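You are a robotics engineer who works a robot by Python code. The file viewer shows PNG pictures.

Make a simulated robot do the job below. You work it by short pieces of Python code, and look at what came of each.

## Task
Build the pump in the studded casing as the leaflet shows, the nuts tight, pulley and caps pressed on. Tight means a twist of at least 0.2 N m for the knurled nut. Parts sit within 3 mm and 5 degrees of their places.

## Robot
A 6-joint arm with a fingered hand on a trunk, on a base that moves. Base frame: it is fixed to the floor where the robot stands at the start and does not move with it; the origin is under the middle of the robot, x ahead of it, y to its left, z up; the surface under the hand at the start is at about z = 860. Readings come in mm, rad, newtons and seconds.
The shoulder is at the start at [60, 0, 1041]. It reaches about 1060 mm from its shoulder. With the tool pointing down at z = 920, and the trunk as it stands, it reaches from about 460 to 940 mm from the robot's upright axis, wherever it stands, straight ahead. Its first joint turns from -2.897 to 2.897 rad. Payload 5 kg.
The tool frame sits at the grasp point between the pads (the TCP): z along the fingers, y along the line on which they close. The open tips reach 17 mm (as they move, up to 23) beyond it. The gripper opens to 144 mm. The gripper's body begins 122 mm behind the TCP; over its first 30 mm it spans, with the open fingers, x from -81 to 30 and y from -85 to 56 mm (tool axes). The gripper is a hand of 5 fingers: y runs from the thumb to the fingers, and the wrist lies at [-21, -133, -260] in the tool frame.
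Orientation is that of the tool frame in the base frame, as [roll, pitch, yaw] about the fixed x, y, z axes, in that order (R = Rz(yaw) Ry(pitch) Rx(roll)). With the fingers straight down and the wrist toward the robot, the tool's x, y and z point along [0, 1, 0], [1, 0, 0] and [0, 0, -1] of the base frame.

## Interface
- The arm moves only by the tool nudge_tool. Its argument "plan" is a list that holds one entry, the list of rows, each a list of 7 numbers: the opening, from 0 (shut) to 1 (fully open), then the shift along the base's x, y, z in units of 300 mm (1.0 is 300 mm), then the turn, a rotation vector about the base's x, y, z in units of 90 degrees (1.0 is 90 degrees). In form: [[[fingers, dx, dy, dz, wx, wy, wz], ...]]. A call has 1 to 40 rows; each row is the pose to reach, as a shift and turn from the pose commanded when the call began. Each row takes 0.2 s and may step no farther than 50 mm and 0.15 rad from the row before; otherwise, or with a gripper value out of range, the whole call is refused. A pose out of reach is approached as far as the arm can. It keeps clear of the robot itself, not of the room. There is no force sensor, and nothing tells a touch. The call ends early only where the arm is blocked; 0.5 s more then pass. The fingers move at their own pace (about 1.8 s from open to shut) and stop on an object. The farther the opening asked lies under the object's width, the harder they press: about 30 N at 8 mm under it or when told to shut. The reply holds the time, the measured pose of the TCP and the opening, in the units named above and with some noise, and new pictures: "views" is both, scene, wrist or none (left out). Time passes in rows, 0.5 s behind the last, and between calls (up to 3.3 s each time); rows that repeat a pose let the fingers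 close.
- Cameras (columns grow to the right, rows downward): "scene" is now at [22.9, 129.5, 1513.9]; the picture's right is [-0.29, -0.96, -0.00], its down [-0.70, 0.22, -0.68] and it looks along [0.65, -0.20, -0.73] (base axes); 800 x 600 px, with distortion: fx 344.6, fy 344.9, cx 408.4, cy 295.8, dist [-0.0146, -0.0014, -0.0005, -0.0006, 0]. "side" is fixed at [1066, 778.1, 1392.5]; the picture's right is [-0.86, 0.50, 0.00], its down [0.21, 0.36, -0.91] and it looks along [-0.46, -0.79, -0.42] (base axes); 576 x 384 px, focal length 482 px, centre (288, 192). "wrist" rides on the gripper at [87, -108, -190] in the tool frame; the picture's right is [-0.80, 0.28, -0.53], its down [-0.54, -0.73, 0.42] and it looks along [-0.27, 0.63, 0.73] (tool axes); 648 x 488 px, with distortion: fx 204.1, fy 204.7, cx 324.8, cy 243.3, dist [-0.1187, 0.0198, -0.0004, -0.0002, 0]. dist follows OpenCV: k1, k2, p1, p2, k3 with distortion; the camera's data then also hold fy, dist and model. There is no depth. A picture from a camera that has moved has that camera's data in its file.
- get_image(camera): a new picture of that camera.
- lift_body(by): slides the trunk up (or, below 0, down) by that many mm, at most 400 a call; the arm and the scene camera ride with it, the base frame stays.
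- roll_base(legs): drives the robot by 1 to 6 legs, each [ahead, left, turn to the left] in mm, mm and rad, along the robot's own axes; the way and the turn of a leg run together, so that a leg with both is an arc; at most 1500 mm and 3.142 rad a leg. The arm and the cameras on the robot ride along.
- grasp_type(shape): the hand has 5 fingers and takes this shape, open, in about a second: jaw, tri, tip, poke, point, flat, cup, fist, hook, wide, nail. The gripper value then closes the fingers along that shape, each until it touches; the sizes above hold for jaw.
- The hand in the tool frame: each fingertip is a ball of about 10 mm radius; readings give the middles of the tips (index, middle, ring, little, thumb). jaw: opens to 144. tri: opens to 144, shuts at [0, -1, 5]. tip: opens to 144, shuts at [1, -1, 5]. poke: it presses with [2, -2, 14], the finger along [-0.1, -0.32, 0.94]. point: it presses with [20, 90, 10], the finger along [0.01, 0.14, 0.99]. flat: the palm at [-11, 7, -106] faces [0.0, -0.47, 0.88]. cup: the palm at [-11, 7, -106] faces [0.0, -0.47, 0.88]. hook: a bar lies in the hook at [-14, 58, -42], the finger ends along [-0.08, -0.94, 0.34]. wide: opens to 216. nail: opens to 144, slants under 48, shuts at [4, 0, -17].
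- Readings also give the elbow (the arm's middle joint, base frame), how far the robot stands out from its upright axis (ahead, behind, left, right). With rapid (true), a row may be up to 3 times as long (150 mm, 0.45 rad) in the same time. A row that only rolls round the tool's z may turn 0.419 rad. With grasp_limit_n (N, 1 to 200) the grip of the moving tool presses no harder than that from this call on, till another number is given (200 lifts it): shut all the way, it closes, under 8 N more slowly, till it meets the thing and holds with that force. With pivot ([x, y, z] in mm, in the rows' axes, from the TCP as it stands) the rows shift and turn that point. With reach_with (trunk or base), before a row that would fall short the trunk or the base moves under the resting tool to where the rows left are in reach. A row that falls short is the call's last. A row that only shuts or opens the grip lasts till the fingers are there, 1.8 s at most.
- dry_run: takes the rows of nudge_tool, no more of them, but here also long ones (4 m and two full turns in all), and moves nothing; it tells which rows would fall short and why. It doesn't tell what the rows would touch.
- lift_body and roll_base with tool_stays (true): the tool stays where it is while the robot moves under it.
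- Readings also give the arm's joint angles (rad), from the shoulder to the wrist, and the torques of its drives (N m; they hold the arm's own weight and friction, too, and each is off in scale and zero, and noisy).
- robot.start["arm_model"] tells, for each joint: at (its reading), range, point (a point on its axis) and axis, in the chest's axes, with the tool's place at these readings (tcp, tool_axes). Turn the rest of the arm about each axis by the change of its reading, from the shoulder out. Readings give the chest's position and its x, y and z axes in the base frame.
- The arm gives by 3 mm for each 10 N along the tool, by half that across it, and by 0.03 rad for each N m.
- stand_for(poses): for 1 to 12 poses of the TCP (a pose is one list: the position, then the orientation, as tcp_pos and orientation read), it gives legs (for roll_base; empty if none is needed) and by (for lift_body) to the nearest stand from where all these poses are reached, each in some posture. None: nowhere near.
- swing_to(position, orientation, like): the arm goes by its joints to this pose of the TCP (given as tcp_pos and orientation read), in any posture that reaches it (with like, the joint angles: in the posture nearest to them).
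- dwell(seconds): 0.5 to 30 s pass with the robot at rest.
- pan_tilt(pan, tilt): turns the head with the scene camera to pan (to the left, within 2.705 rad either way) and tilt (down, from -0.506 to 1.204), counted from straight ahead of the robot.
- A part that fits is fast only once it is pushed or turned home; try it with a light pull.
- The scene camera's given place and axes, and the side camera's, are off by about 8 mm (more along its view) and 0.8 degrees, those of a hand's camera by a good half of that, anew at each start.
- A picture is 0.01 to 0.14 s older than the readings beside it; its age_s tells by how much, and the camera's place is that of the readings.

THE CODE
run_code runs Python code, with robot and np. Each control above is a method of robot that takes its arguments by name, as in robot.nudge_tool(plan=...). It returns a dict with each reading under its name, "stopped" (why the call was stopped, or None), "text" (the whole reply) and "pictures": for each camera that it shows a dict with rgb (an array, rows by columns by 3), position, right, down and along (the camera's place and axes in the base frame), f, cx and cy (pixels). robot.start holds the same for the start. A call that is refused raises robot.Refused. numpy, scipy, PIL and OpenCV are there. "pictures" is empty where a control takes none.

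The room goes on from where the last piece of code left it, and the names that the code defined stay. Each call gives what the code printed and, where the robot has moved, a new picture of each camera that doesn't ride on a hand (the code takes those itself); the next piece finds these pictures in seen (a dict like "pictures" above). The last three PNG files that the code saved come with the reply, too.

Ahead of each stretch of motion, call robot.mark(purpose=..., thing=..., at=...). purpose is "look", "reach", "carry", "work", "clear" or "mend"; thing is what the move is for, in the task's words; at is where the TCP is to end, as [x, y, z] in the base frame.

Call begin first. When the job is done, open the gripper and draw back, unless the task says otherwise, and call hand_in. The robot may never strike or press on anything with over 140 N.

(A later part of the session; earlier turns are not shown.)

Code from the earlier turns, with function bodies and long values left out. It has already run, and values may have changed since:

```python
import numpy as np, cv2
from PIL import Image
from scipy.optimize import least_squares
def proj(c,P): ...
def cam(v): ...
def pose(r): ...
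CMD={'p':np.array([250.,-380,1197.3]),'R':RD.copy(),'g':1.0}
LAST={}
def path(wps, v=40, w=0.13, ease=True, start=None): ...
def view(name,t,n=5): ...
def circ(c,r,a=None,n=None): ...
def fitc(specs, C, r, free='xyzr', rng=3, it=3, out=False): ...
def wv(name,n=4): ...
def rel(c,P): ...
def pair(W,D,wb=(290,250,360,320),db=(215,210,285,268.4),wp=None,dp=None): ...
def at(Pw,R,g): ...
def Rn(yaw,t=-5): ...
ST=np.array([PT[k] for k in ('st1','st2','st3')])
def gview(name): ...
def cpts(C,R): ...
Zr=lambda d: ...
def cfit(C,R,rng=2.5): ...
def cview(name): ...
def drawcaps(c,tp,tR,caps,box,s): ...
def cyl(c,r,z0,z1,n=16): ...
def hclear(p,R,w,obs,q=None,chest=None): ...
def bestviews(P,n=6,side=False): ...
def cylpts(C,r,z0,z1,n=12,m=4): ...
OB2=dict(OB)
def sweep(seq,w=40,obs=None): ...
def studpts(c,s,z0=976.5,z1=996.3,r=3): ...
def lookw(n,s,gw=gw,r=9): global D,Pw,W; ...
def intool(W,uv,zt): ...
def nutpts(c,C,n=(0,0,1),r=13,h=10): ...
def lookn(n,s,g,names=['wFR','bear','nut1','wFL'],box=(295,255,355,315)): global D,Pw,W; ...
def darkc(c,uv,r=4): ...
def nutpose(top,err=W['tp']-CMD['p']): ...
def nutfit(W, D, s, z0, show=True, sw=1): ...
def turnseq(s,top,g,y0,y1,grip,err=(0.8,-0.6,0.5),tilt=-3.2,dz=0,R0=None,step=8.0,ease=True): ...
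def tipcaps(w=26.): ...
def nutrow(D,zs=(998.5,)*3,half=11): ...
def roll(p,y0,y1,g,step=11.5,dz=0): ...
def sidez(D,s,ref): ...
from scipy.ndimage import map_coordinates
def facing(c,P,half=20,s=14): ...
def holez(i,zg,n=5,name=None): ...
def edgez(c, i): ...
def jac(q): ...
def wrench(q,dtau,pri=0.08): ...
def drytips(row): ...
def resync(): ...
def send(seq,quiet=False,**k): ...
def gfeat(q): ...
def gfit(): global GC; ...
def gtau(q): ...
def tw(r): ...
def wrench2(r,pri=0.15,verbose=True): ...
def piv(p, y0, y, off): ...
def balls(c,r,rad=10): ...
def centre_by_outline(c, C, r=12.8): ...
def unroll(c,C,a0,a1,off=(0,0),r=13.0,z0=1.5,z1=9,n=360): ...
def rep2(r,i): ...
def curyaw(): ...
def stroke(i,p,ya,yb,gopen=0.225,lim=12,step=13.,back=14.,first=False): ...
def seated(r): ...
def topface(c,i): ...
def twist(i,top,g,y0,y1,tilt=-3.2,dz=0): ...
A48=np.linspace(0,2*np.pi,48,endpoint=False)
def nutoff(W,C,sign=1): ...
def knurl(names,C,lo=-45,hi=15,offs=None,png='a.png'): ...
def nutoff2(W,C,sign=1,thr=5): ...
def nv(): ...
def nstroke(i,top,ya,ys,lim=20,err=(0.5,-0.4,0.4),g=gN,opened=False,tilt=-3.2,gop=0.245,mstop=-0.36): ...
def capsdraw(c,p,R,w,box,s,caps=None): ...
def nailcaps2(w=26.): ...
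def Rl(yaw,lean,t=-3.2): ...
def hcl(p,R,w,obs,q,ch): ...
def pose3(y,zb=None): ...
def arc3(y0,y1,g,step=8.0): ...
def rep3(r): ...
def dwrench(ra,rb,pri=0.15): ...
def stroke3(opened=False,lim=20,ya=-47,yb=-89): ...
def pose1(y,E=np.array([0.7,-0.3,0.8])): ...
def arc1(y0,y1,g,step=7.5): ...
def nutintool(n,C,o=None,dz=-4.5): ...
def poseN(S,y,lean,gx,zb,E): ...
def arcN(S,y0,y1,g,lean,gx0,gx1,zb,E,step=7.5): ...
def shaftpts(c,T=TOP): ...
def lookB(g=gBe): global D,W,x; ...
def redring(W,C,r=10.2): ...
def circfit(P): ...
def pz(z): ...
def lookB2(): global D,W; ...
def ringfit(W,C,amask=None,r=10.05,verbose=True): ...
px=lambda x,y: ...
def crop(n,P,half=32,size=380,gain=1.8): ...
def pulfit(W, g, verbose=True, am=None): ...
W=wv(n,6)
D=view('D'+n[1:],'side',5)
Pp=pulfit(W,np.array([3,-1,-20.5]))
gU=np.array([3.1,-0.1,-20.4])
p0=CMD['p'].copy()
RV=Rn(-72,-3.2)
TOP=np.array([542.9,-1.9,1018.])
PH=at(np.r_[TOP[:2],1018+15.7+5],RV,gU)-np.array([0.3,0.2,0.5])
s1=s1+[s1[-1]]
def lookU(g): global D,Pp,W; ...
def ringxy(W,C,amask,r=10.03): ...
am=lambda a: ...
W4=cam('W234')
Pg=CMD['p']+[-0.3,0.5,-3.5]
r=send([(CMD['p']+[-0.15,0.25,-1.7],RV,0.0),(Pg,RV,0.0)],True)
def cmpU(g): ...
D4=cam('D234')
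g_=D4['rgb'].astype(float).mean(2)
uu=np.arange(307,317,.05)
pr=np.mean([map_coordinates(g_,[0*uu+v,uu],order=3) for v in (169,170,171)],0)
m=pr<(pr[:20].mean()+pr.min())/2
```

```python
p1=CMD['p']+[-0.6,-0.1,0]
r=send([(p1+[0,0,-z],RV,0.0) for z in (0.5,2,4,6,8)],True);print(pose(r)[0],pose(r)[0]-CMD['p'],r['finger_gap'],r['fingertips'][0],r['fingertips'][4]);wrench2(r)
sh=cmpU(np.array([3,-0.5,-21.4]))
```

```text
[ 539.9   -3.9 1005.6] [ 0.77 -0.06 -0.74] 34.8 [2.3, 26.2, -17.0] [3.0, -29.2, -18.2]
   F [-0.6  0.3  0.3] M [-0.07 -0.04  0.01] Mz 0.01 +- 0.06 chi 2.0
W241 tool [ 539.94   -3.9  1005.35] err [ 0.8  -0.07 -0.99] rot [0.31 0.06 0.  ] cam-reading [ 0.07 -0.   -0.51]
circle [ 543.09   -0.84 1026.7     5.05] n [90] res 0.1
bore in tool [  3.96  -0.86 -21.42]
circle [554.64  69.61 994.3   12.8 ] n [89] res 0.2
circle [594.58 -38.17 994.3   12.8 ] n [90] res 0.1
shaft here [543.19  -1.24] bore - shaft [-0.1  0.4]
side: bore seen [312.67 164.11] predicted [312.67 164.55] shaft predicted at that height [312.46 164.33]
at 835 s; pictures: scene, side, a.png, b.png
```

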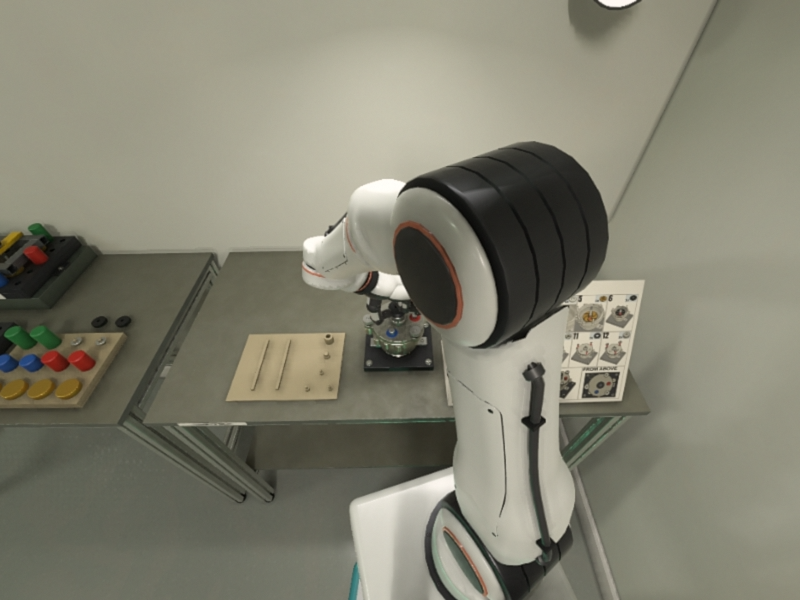

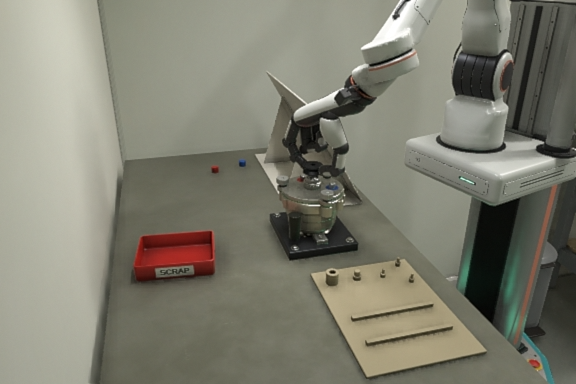

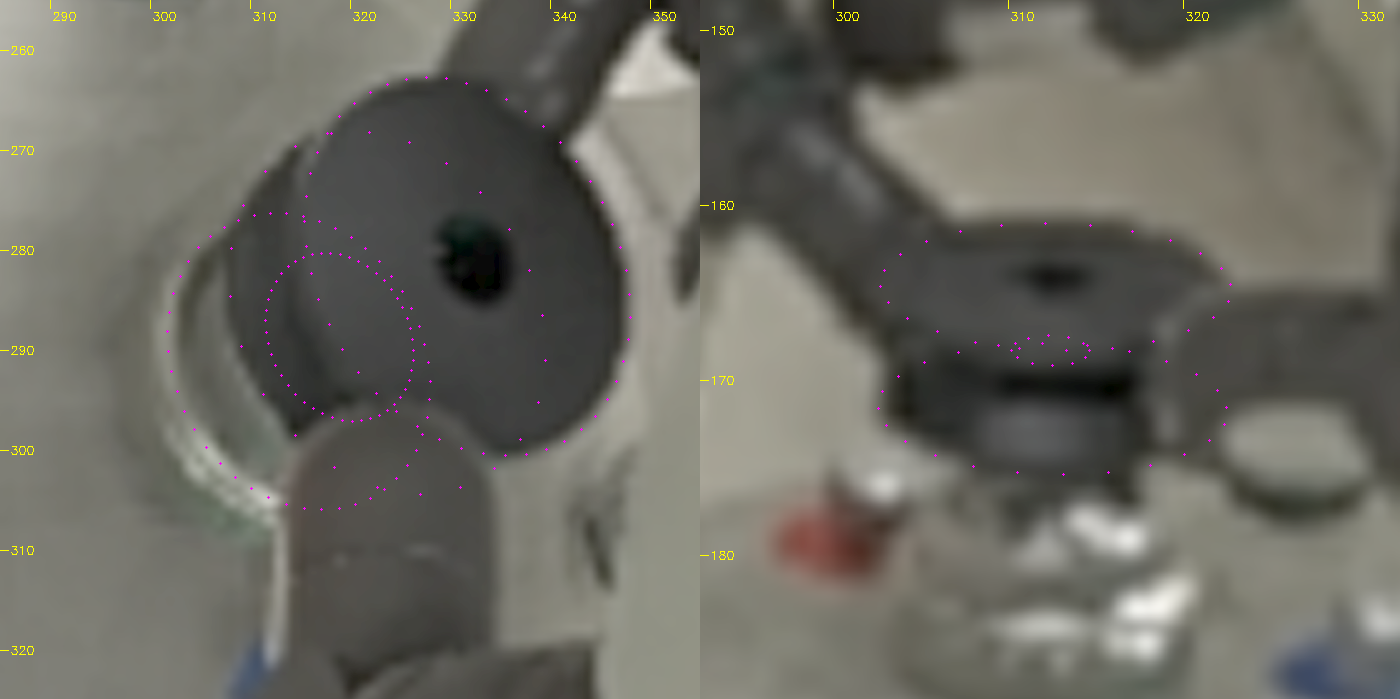

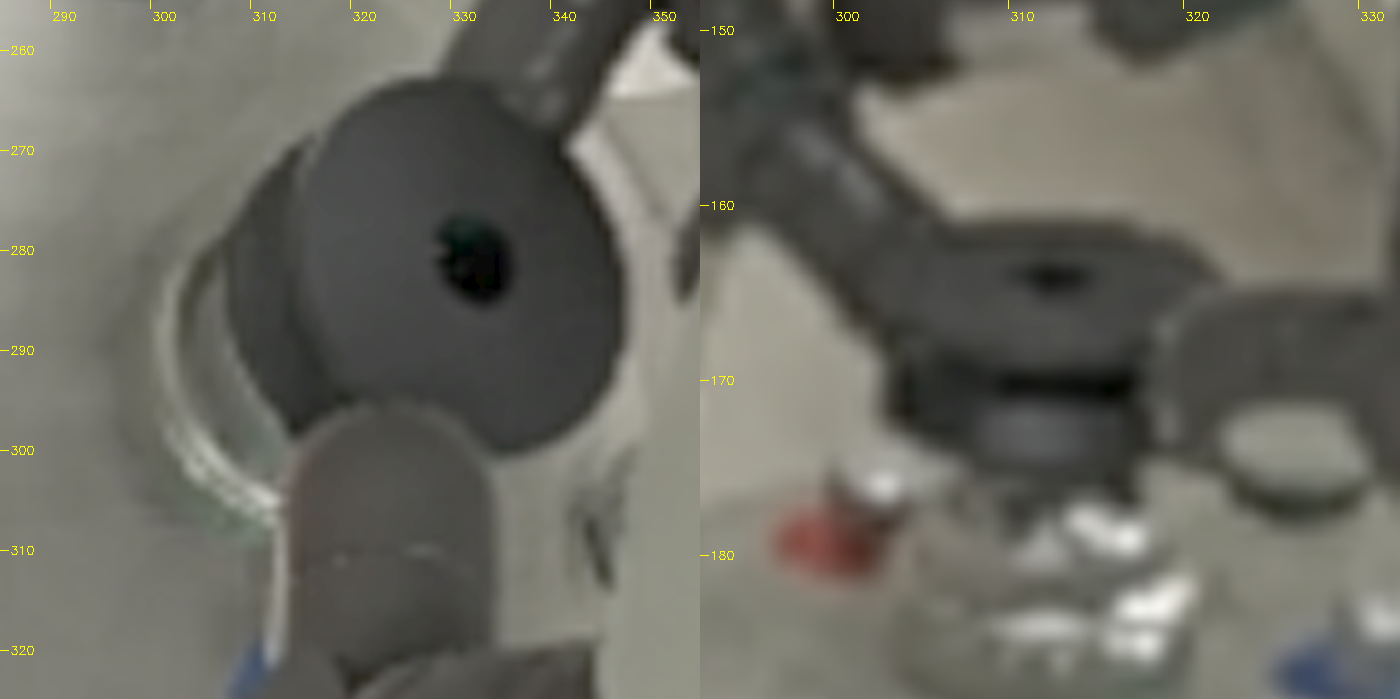

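```python
p1=CMD['p'].copy()
robot.mark(purpose='work',thing='pulley: press on',at=[float(x) for x in p1+[0,0,-8]])
r=send([(p1+[0,0,-z],RV,0.0) for z in (2,4,6,8)],True,grasp_limit_n=14);print(pose(r)[0],pose(r)[0]-CMD['p'],r['finger_gap'],r['fingertips'][0],r['fingertips'][4]);wrench2(r)
sh=cmpU(np.array([3,-0.5,-21.4]))
```

```text
[539.4  -4.9 999.7] [ 0.27 -1.06  1.36] 32.6 [3.4, 26.1, -16.3] [3.0, -27.6, -18.5]
   F [-0.1 -0.  -1.2] M [-0.01 -0.01  0.01] Mz 0.01 +- 0.06 chi 1.2
W242 tool [539.48  -4.57 999.32] err [ 0.34 -0.73  0.99] rot [ 0.33 -0.03 -0.02] cam-reading [ 0.16  0.66 -0.75]
circle [ 543.03   -1.58 1020.68    5.05] n [86] res 0.3
bore in tool [  4.35  -0.67 -21.41]
circle [553.97  68.91 994.3   12.8 ] n [87] res 0.11
circle [594.13 -39.59 994.3   12.8 ] n [90] res 0.09
shaft here [542.62  -2.3 ] bore - shaft [0.41 0.72]
side: bore seen [311.52 167.23] predicted [312.44 167.12] shaft predicted at that height [312.4  167.02]
at 837 s; pictures: scene, side, a.png, b.png
```

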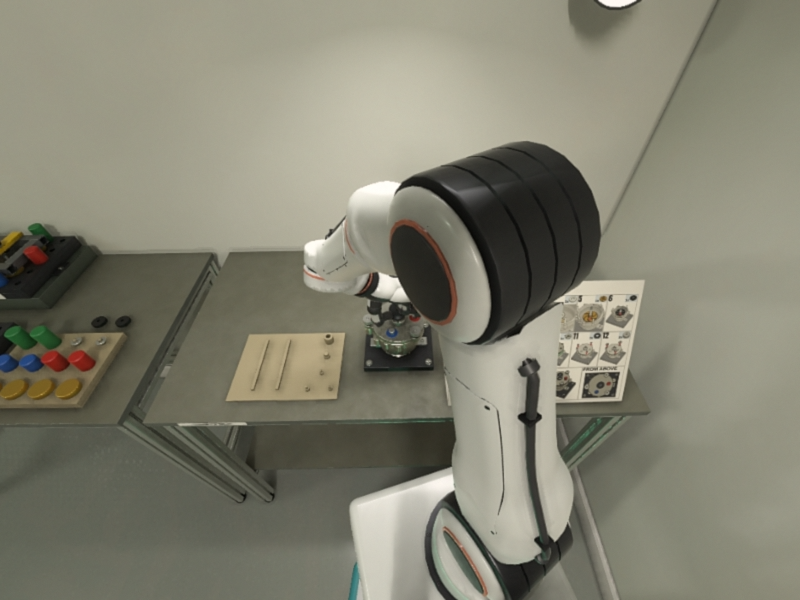

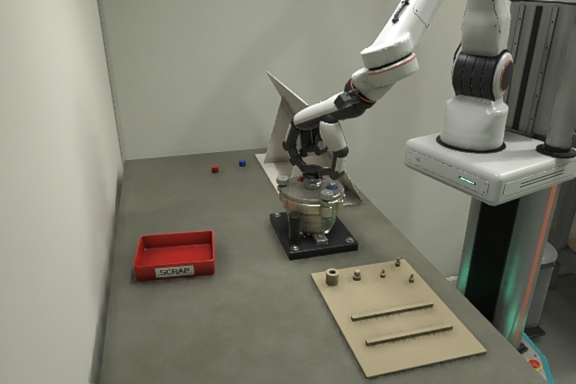

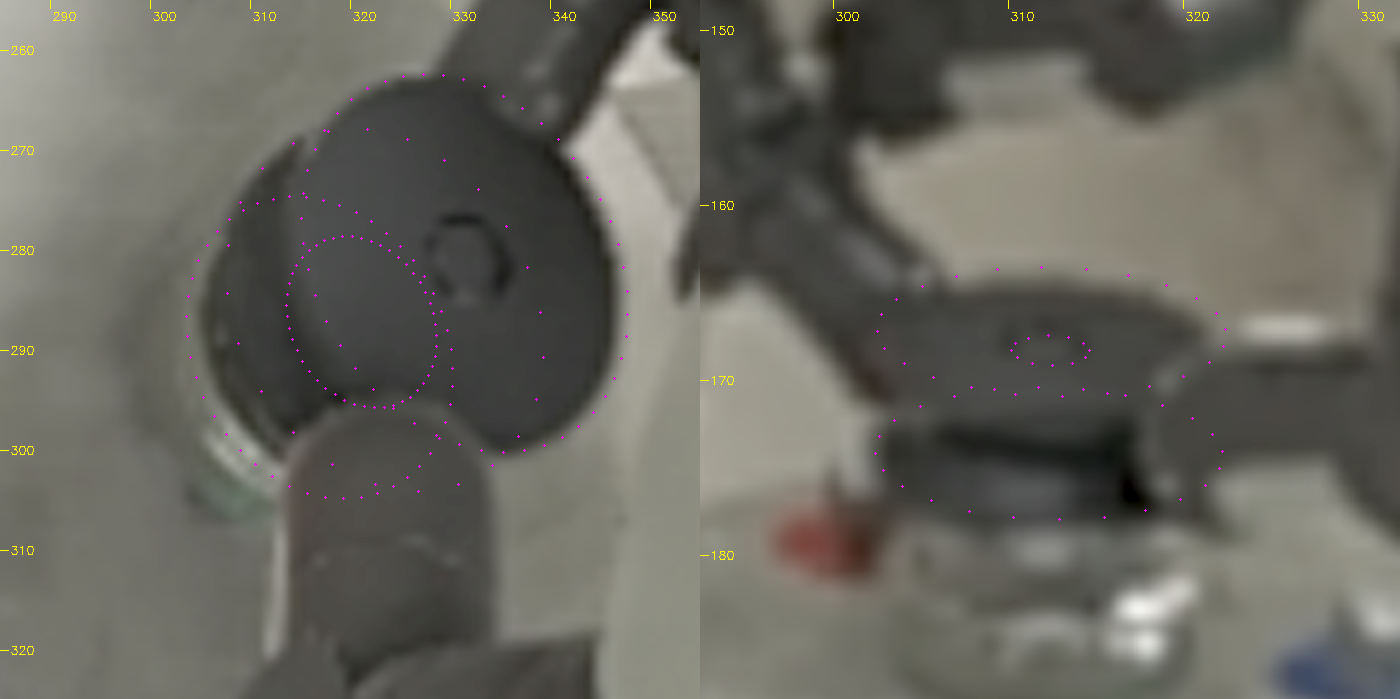

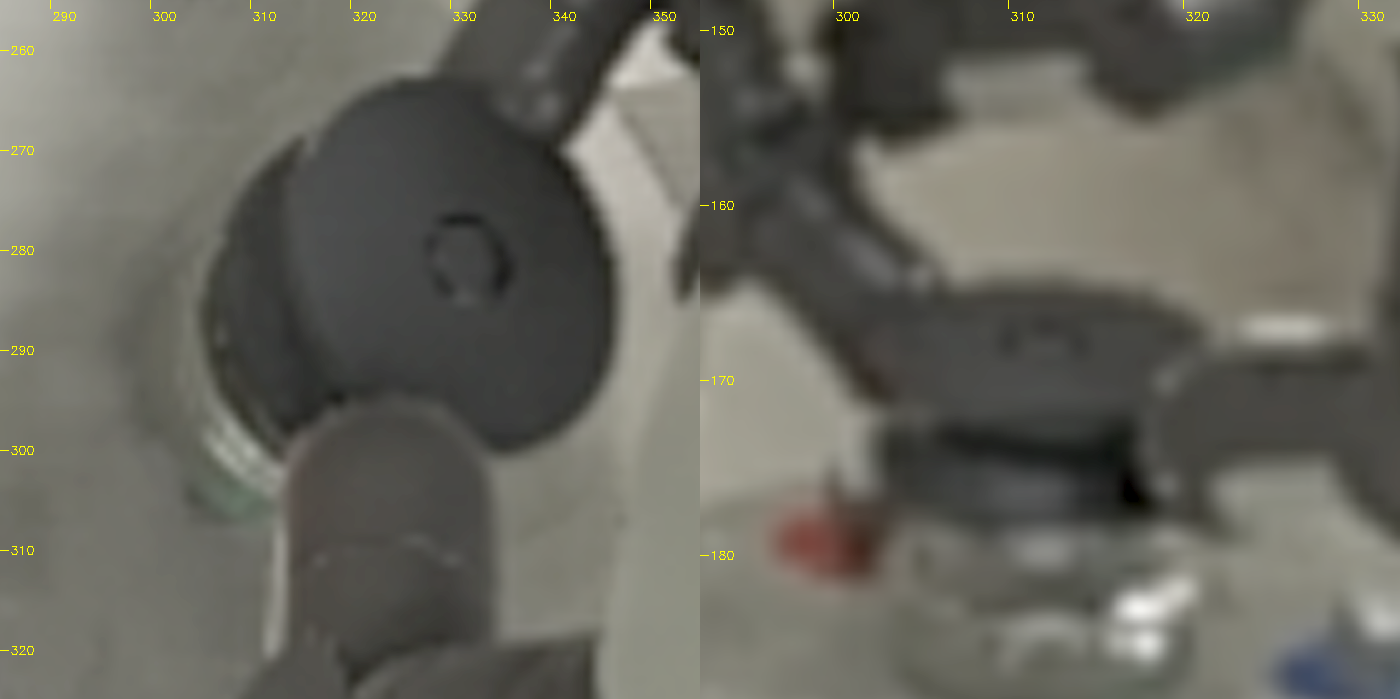

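```python
p1=CMD['p'].copy()
Pc=at(np.r_[TOP[:2],1030.],RV,np.array([3.4,-1.4,-17]))-[0.6,-0.4,0];print(Pc,p1)
r=send([(p1+[0,0,1],RV,0.34)],True);print(r['finger_gap'],r['fingertips'][0],r['fingertips'][4])
n=nv();Wa=wv(n,6);Da=view('D'+n[1:],'side',8)
seq=[(p1+[0,0,8],RV,0.34),(pz(1014.5),RV,0.34),(pz(1018),RV,0.3),(pz(1018.5),RV,0.2),(pz(1018.5),RV,0.07),(pz(1018),RV,0.07),(pz(1015),RV,0.07),(pz(1011),RV,0.07),(pz(1007.5),RV,0.07)]
r=send(seq,True,grasp_limit_n=20);print(pose(r)[0],pose(r)[0]-CMD['p'],r['finger_gap'],r['fingertips'][0],r['fingertips'][4]);wrench2(r)
n=nv();W=wv(n,6);D=view('D'+n[1:],'side',8);u=proj(D,TOP)
Image.fromarray(pair(Wa,Da,(295,255,360,320),(u[0]-20,u[1]-20,u[0]+20,u[1]+20))).save('a.png');Image.fromarray(pair(W,D,(295,255,360,320),(u[0]-20,u[1]-20,u[0]+20,u[1]+20))).save('b.png')
```

```text
[ 539.79   -4.78 1013.1 ] [539.13  -3.84 998.34]
49.5 [1.8, 35.3, -14.9] [1.6, -35.5, -16.4]
W243 tool [539.79  -4.84 999.6 ] err [ 0.65 -1.    0.26] rot [ 0.32 -0.02 -0.02] cam-reading [ 0.18  0.53 -0.81]
[ 541.    -4.8 1013. ] [ 1.21 -0.02  5.5 ] 11.5 [3.2, 16.5, -18.3] [2.5, -16.5, -19.1]
   F [ 0.4  0.3 -8.9] M [0.06 0.02 0.  ] Mz 0.00 +- 0.06 chi 0.9
W244 tool [ 541.19   -4.96 1013.  ] err [ 1.4  -0.18  5.5 ] rot [ 0.33 -0.22 -0.09] cam-reading [ 0.39 -0.32  0.  ]
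at 842 s; pictures: scene, side, a.png, b.png
```

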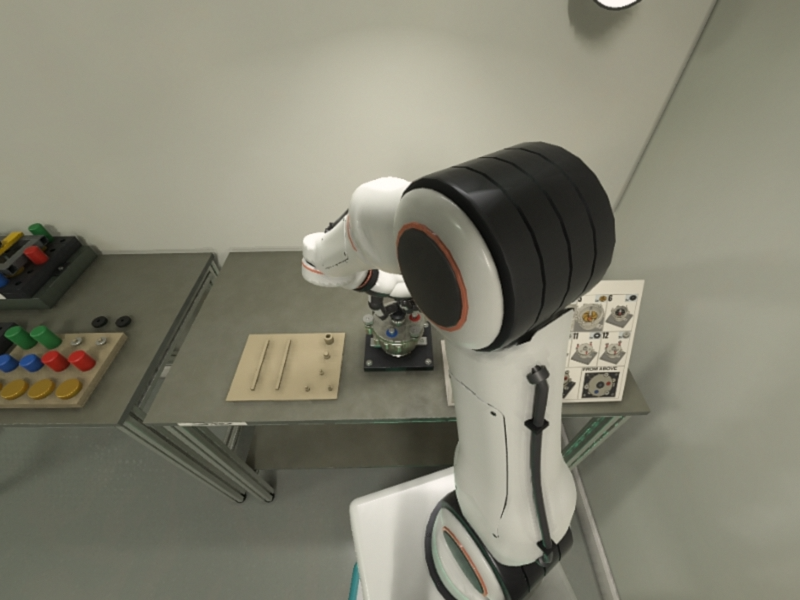

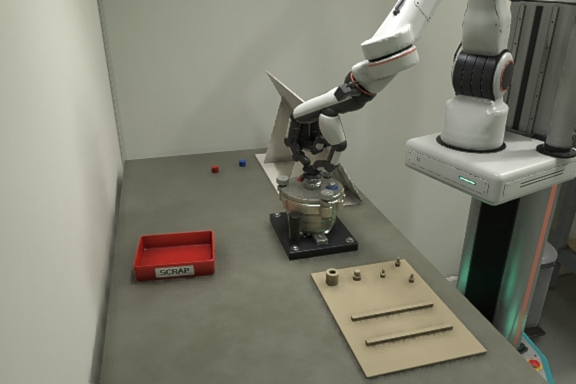

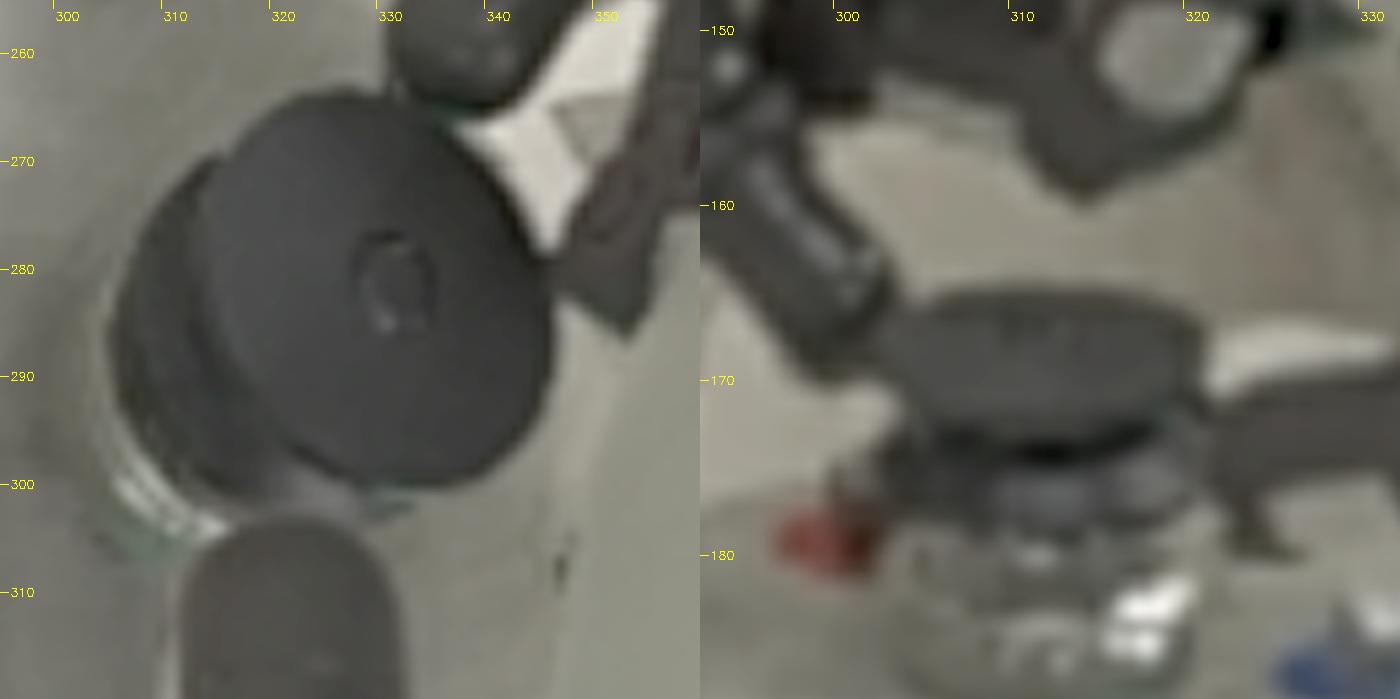

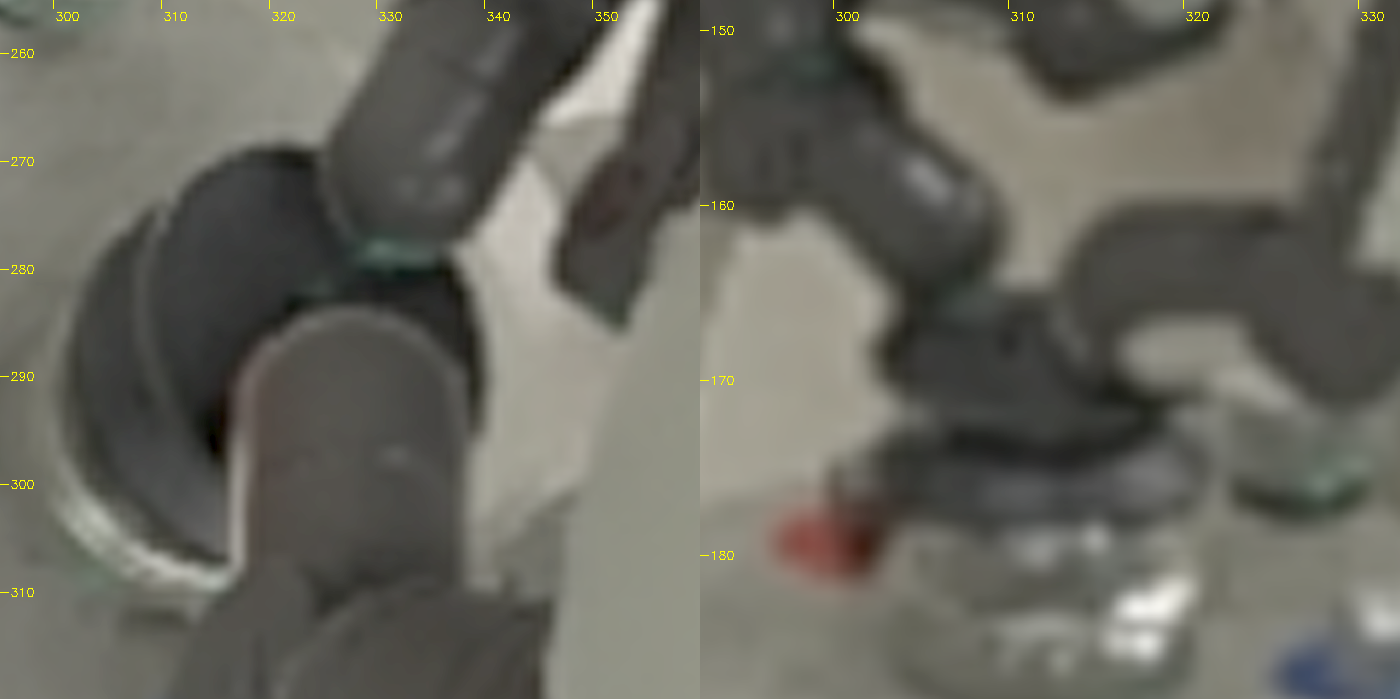

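```python
try:
    r=send([(pz(z),RV,0.05) for z in (1004,1000,996.5)],True,grasp_limit_n=40);print(pose(r)[0],pose(r)[0]-CMD['p'],r['finger_gap'],r['fingertips'][0],r['fingertips'][4]);wrench2(r)
except RuntimeError as e: print(e);r=LAST;wrench2(r);print(CMD['p'],r['fingertips'])
n=nv();W=wv(n,4);D=view('D'+n[1:],'side',6)
Image.fromarray(pair(W,D,(295,255,360,320),(u[0]-20,u[1]-20,u[0]+20,u[1]+20))).save('b.png')
```

```text
[ 541.2   -6.  1008.9] [ 1.41 -1.22 12.4 ] 8.9 [6.3, 10.2, -20.0] [3.8, -8.2, -23.4]
   F [  4.    2.8 -27.6] M [0.1  0.03 0.15] Mz 0.15 +- 0.06 chi 2.6
W245 tool [ 541.24   -6.02 1008.64] err [ 1.45 -1.23 12.14] rot [ 0.34 -0.89 -0.22] cam-reading [ 0.08 -0.03 -0.52]
at 843 s; pictures: scene, side, b.png
```

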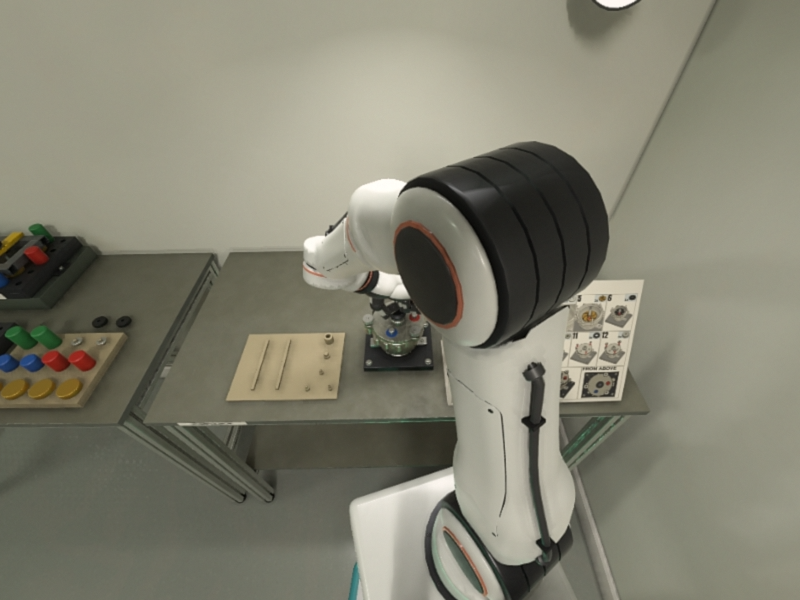

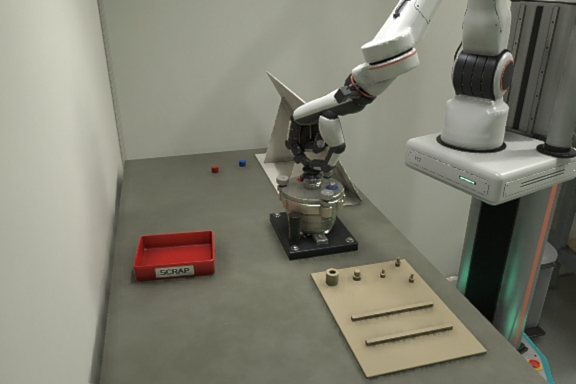

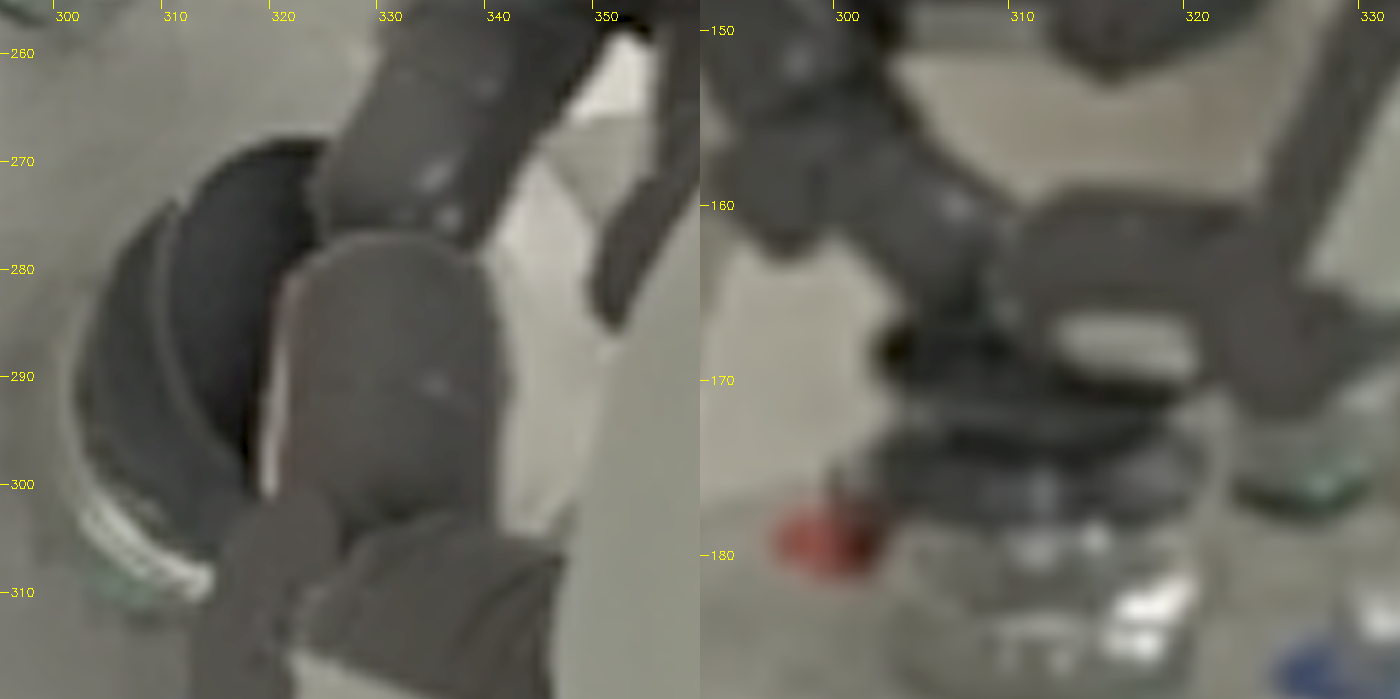

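```python
try:
    r=send([(pz(1010),RV,0.05),(pz(1016),RV,0.09),(pz(1018),RV,0.2),(pz(1018),RV,0.34),(pz(1018),RV,0.34)],True,grasp_limit_n=10)
except RuntimeError as e: print(e)
print(pose(LAST)[0],CMD['p'],LAST['finger_gap'],LAST['fingertips'][0],LAST['fingertips'][4])
n=nv();W=wv(n,8);D=view('D'+n[1:],'side',8);print(n)
Image.fromarray(pair(W,D,(295,260,350,315),(u[0]-18,u[1]-14,u[0]+18,u[1]+22))).save('b.png')
```

```text
[ 540.5   -2.7 1018.9] [ 539.79   -4.78 1018.  ] 49.0 [2.0, 34.1, -15.8] [2.2, -35.7, -16.6]
W246 tool [ 541.24   -3.36 1019.08] err [1.45 1.42 1.08] rot [ 0.26  0.01 -0.15] cam-reading [ 1.49 -1.32  0.35]
W246
at 845 s; pictures: scene, side, b.png
```

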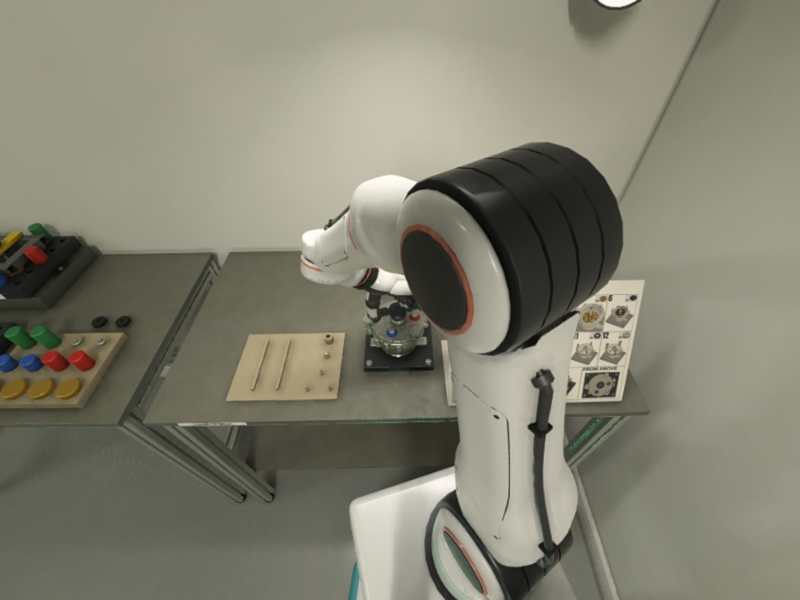

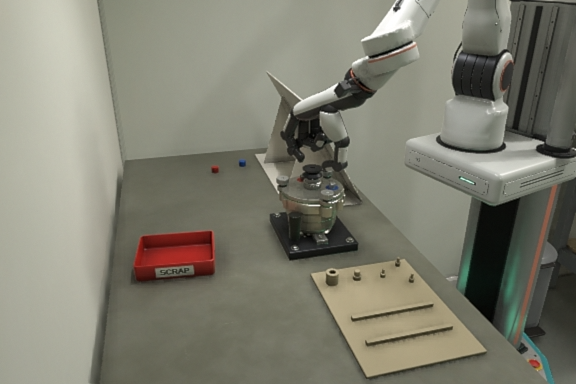

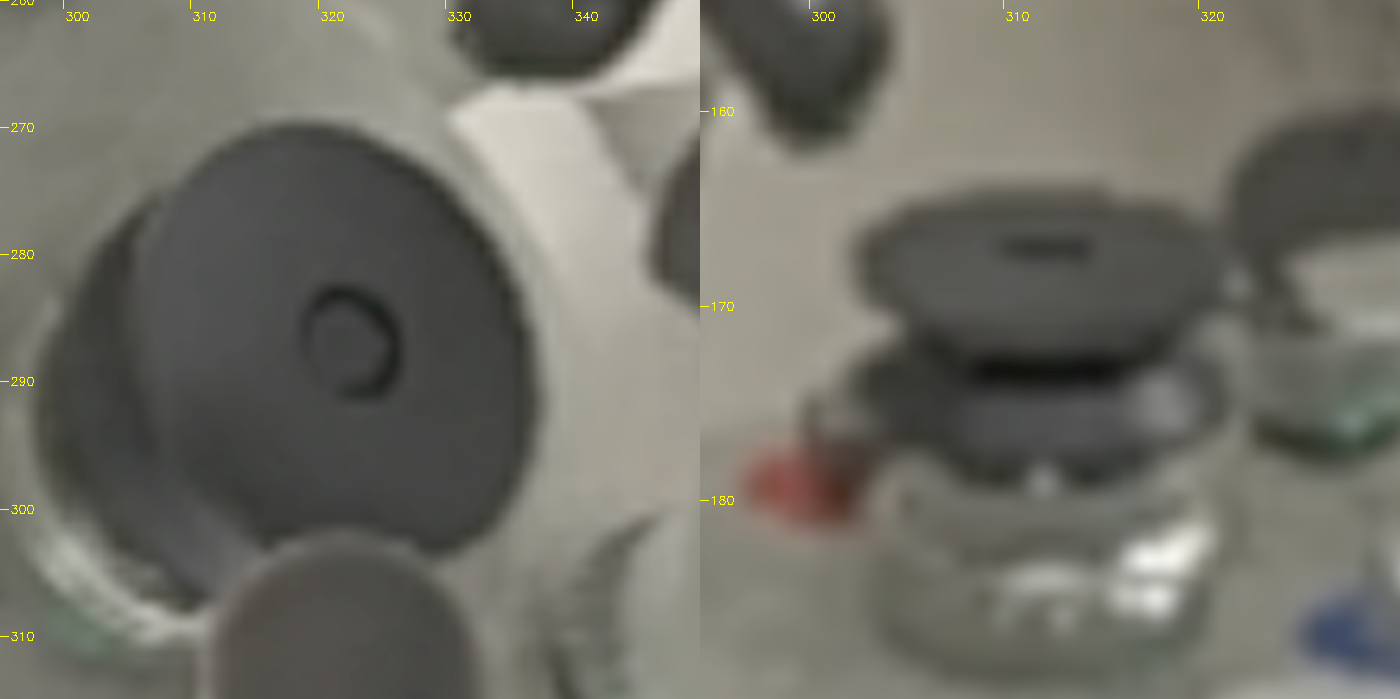

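```python
Pp=pulfit(W,rel(W,np.r_[TOP[:2],1019]))
d=np.r_[Pp[:2]-(W['tp']+W['tR']@np.array([3.0,-0.9,-17]))[:2],0];print(d)
pt=CMD['p']+d+[0.2,0.8,0];pt[2]=999.3
robot.mark(purpose='work',thing='pulley: try with a light pull',at=[float(x) for x in pt])
r=send([(pt+[0,0,14],RV,0.34),(pt+[0,0,7],RV,0.34),(pt+[0,0,1.5],RV,0.34),(pt,RV,0.34),(pt,RV,0.0),(pt,RV,0.0)],True,grasp_limit_n=9);print(pose(r)[0],r['finger_gap']);wrench2(r)
n=nv();Wa=wv(n,5);Da=view('D'+n[1:],'side',6)
r=send([(pt+[0,0,2.5],RV,0.0),(pt+[0,0,4.5],RV,0.0)],True);print(pose(r)[0],pose(r)[0]-CMD['p'],r['finger_gap']);wrench2(r)
n=nv();W=wv(n,5);D=view('D'+n[1:],'side',6)
Image.fromarray(pair(Wa,Da,(300,255,355,310),(u[0]-18,u[1]-14,u[0]+18,u[1]+22))).save('a.png');Image.fromarray(pair(W,D,(300,255,355,310),(u[0]-18,u[1]-14,u[0]+18,u[1]+22))).save('b.png')
```

```text
circle [ 543.95   -0.93 1019.      5.05] n [88] res 0.4
bore in tool [ 3.32 -1.49  0.  ]
[ 0.42 -0.17  0.  ]
[ 540.1   -5.  1000.9] 36.5
   F [-0.4  0.3  0.1] M [0.04 0.01 0.08] Mz 0.08 +- 0.06 chi 0.7
W247 tool [ 540.77   -4.6  1000.  ] err [ 0.36 -0.45  0.7 ] rot [ 0.3   0.02 -0.08] cam-reading [ 1.34  0.79 -1.79]
[ 540.3   -4.4 1003.1] [-0.11 -0.25 -0.7 ] 36.1
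   F [0.1 0.9 2.9] M [0.01 0.01 0.02] Mz 0.02 +- 0.06 chi 0.8
W248 tool [ 540.2    -4.08 1003.1 ] err [-0.21  0.07 -0.7 ] rot [ 0.26  0.06 -0.1 ] cam-reading [-0.2   0.64  0.01]
at 848 s; pictures: scene, side, a.png, b.png
```

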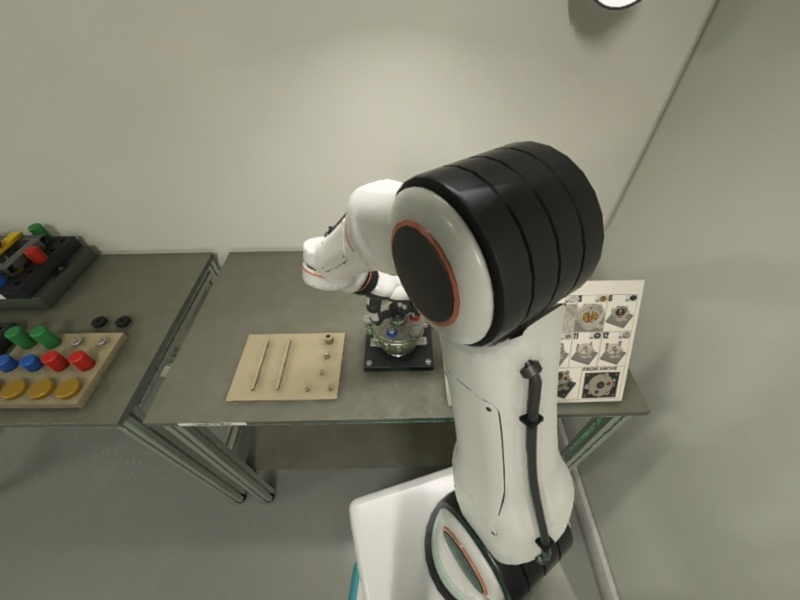

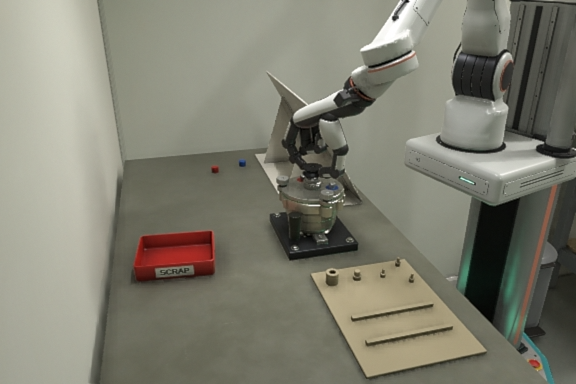

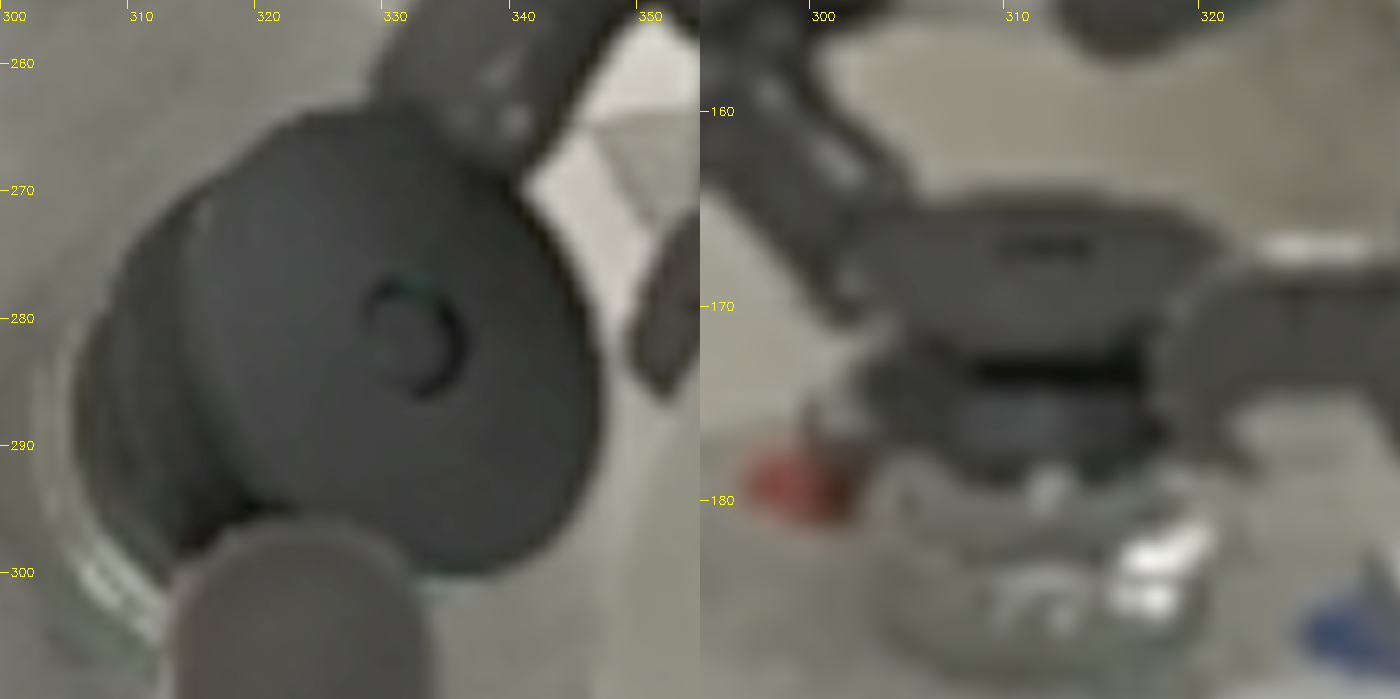

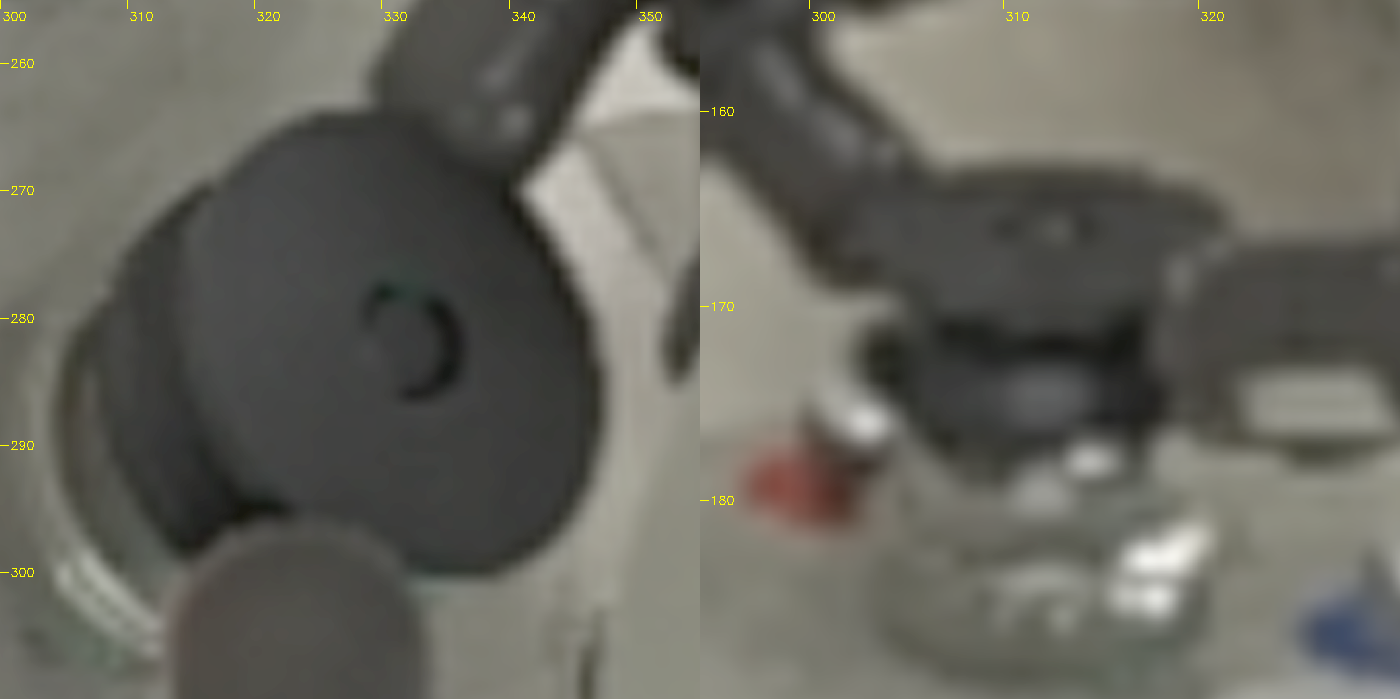

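```python
robot.mark(purpose='work',thing='pulley: push back down',at=[float(x) for x in pt+[0,0,-2.5]])
r=send([(pt+[0,0,2],RV,0.0),(pt+[0,0,-1],RV,0.0),(pt+[0,0,-3],RV,0.0)],True);print(pose(r)[0],pose(r)[0]-CMD['p'],r['finger_gap']);wrench2(r)
robot.mark(purpose='clear',thing='pulley',at=[float(x) for x in pz(1022)])
r=send([(pt+[0,0,-0.5],RV,0.34),(pt+[0,0,-0.5],RV,0.34),(pt+[0,0,6],RV,0.34),(pt+[0,0,16],RV,0.34),(pt+[0,0,22],RV,0.34)],True)
n=nv();W=wv(n,8);D=view('D'+n[1:],'side',10);print(n)
Image.fromarray(pair(W,D,(295,260,350,315),(u[0]-18,u[1]-14,u[0]+18,u[1]+22))).save('b.png')
def vprof(c,us,v0,v1):
    g_=c['rgb'].astype(float).mean(2);vv=np.arange(v0,v1,.02);pr=np.mean([map_coordinates(g_,[vv,0*vv+x_],order=3) for x_ in us],0);return vv[np.argmax(pr<(pr[:15].mean()+pr[-15:].mean())/2)].round(2)
for k in ('D243','D246','D'+n[1:]): print(k,vprof(cam(k),np.arange(308,317),161.5,166))
```

```text
[ 541.2   -3.6 1000. ] [0.79 0.55 3.7 ] 36.5
   F [ 0.9  1.7 -4.1] M [-0.02 -0.01 -0.02] Mz -0.02 +- 0.06 chi 0.3
W249 tool [ 540.57   -3.39 1021.12] err [ 0.16  0.76 -0.18] rot [ 0.32  0.09 -0.09] cam-reading [-0.25  0.21 -0.16]
W249
D243 164.54
D246 163.94
D249 163.94
at 850 s; pictures: scene, side, b.png
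```

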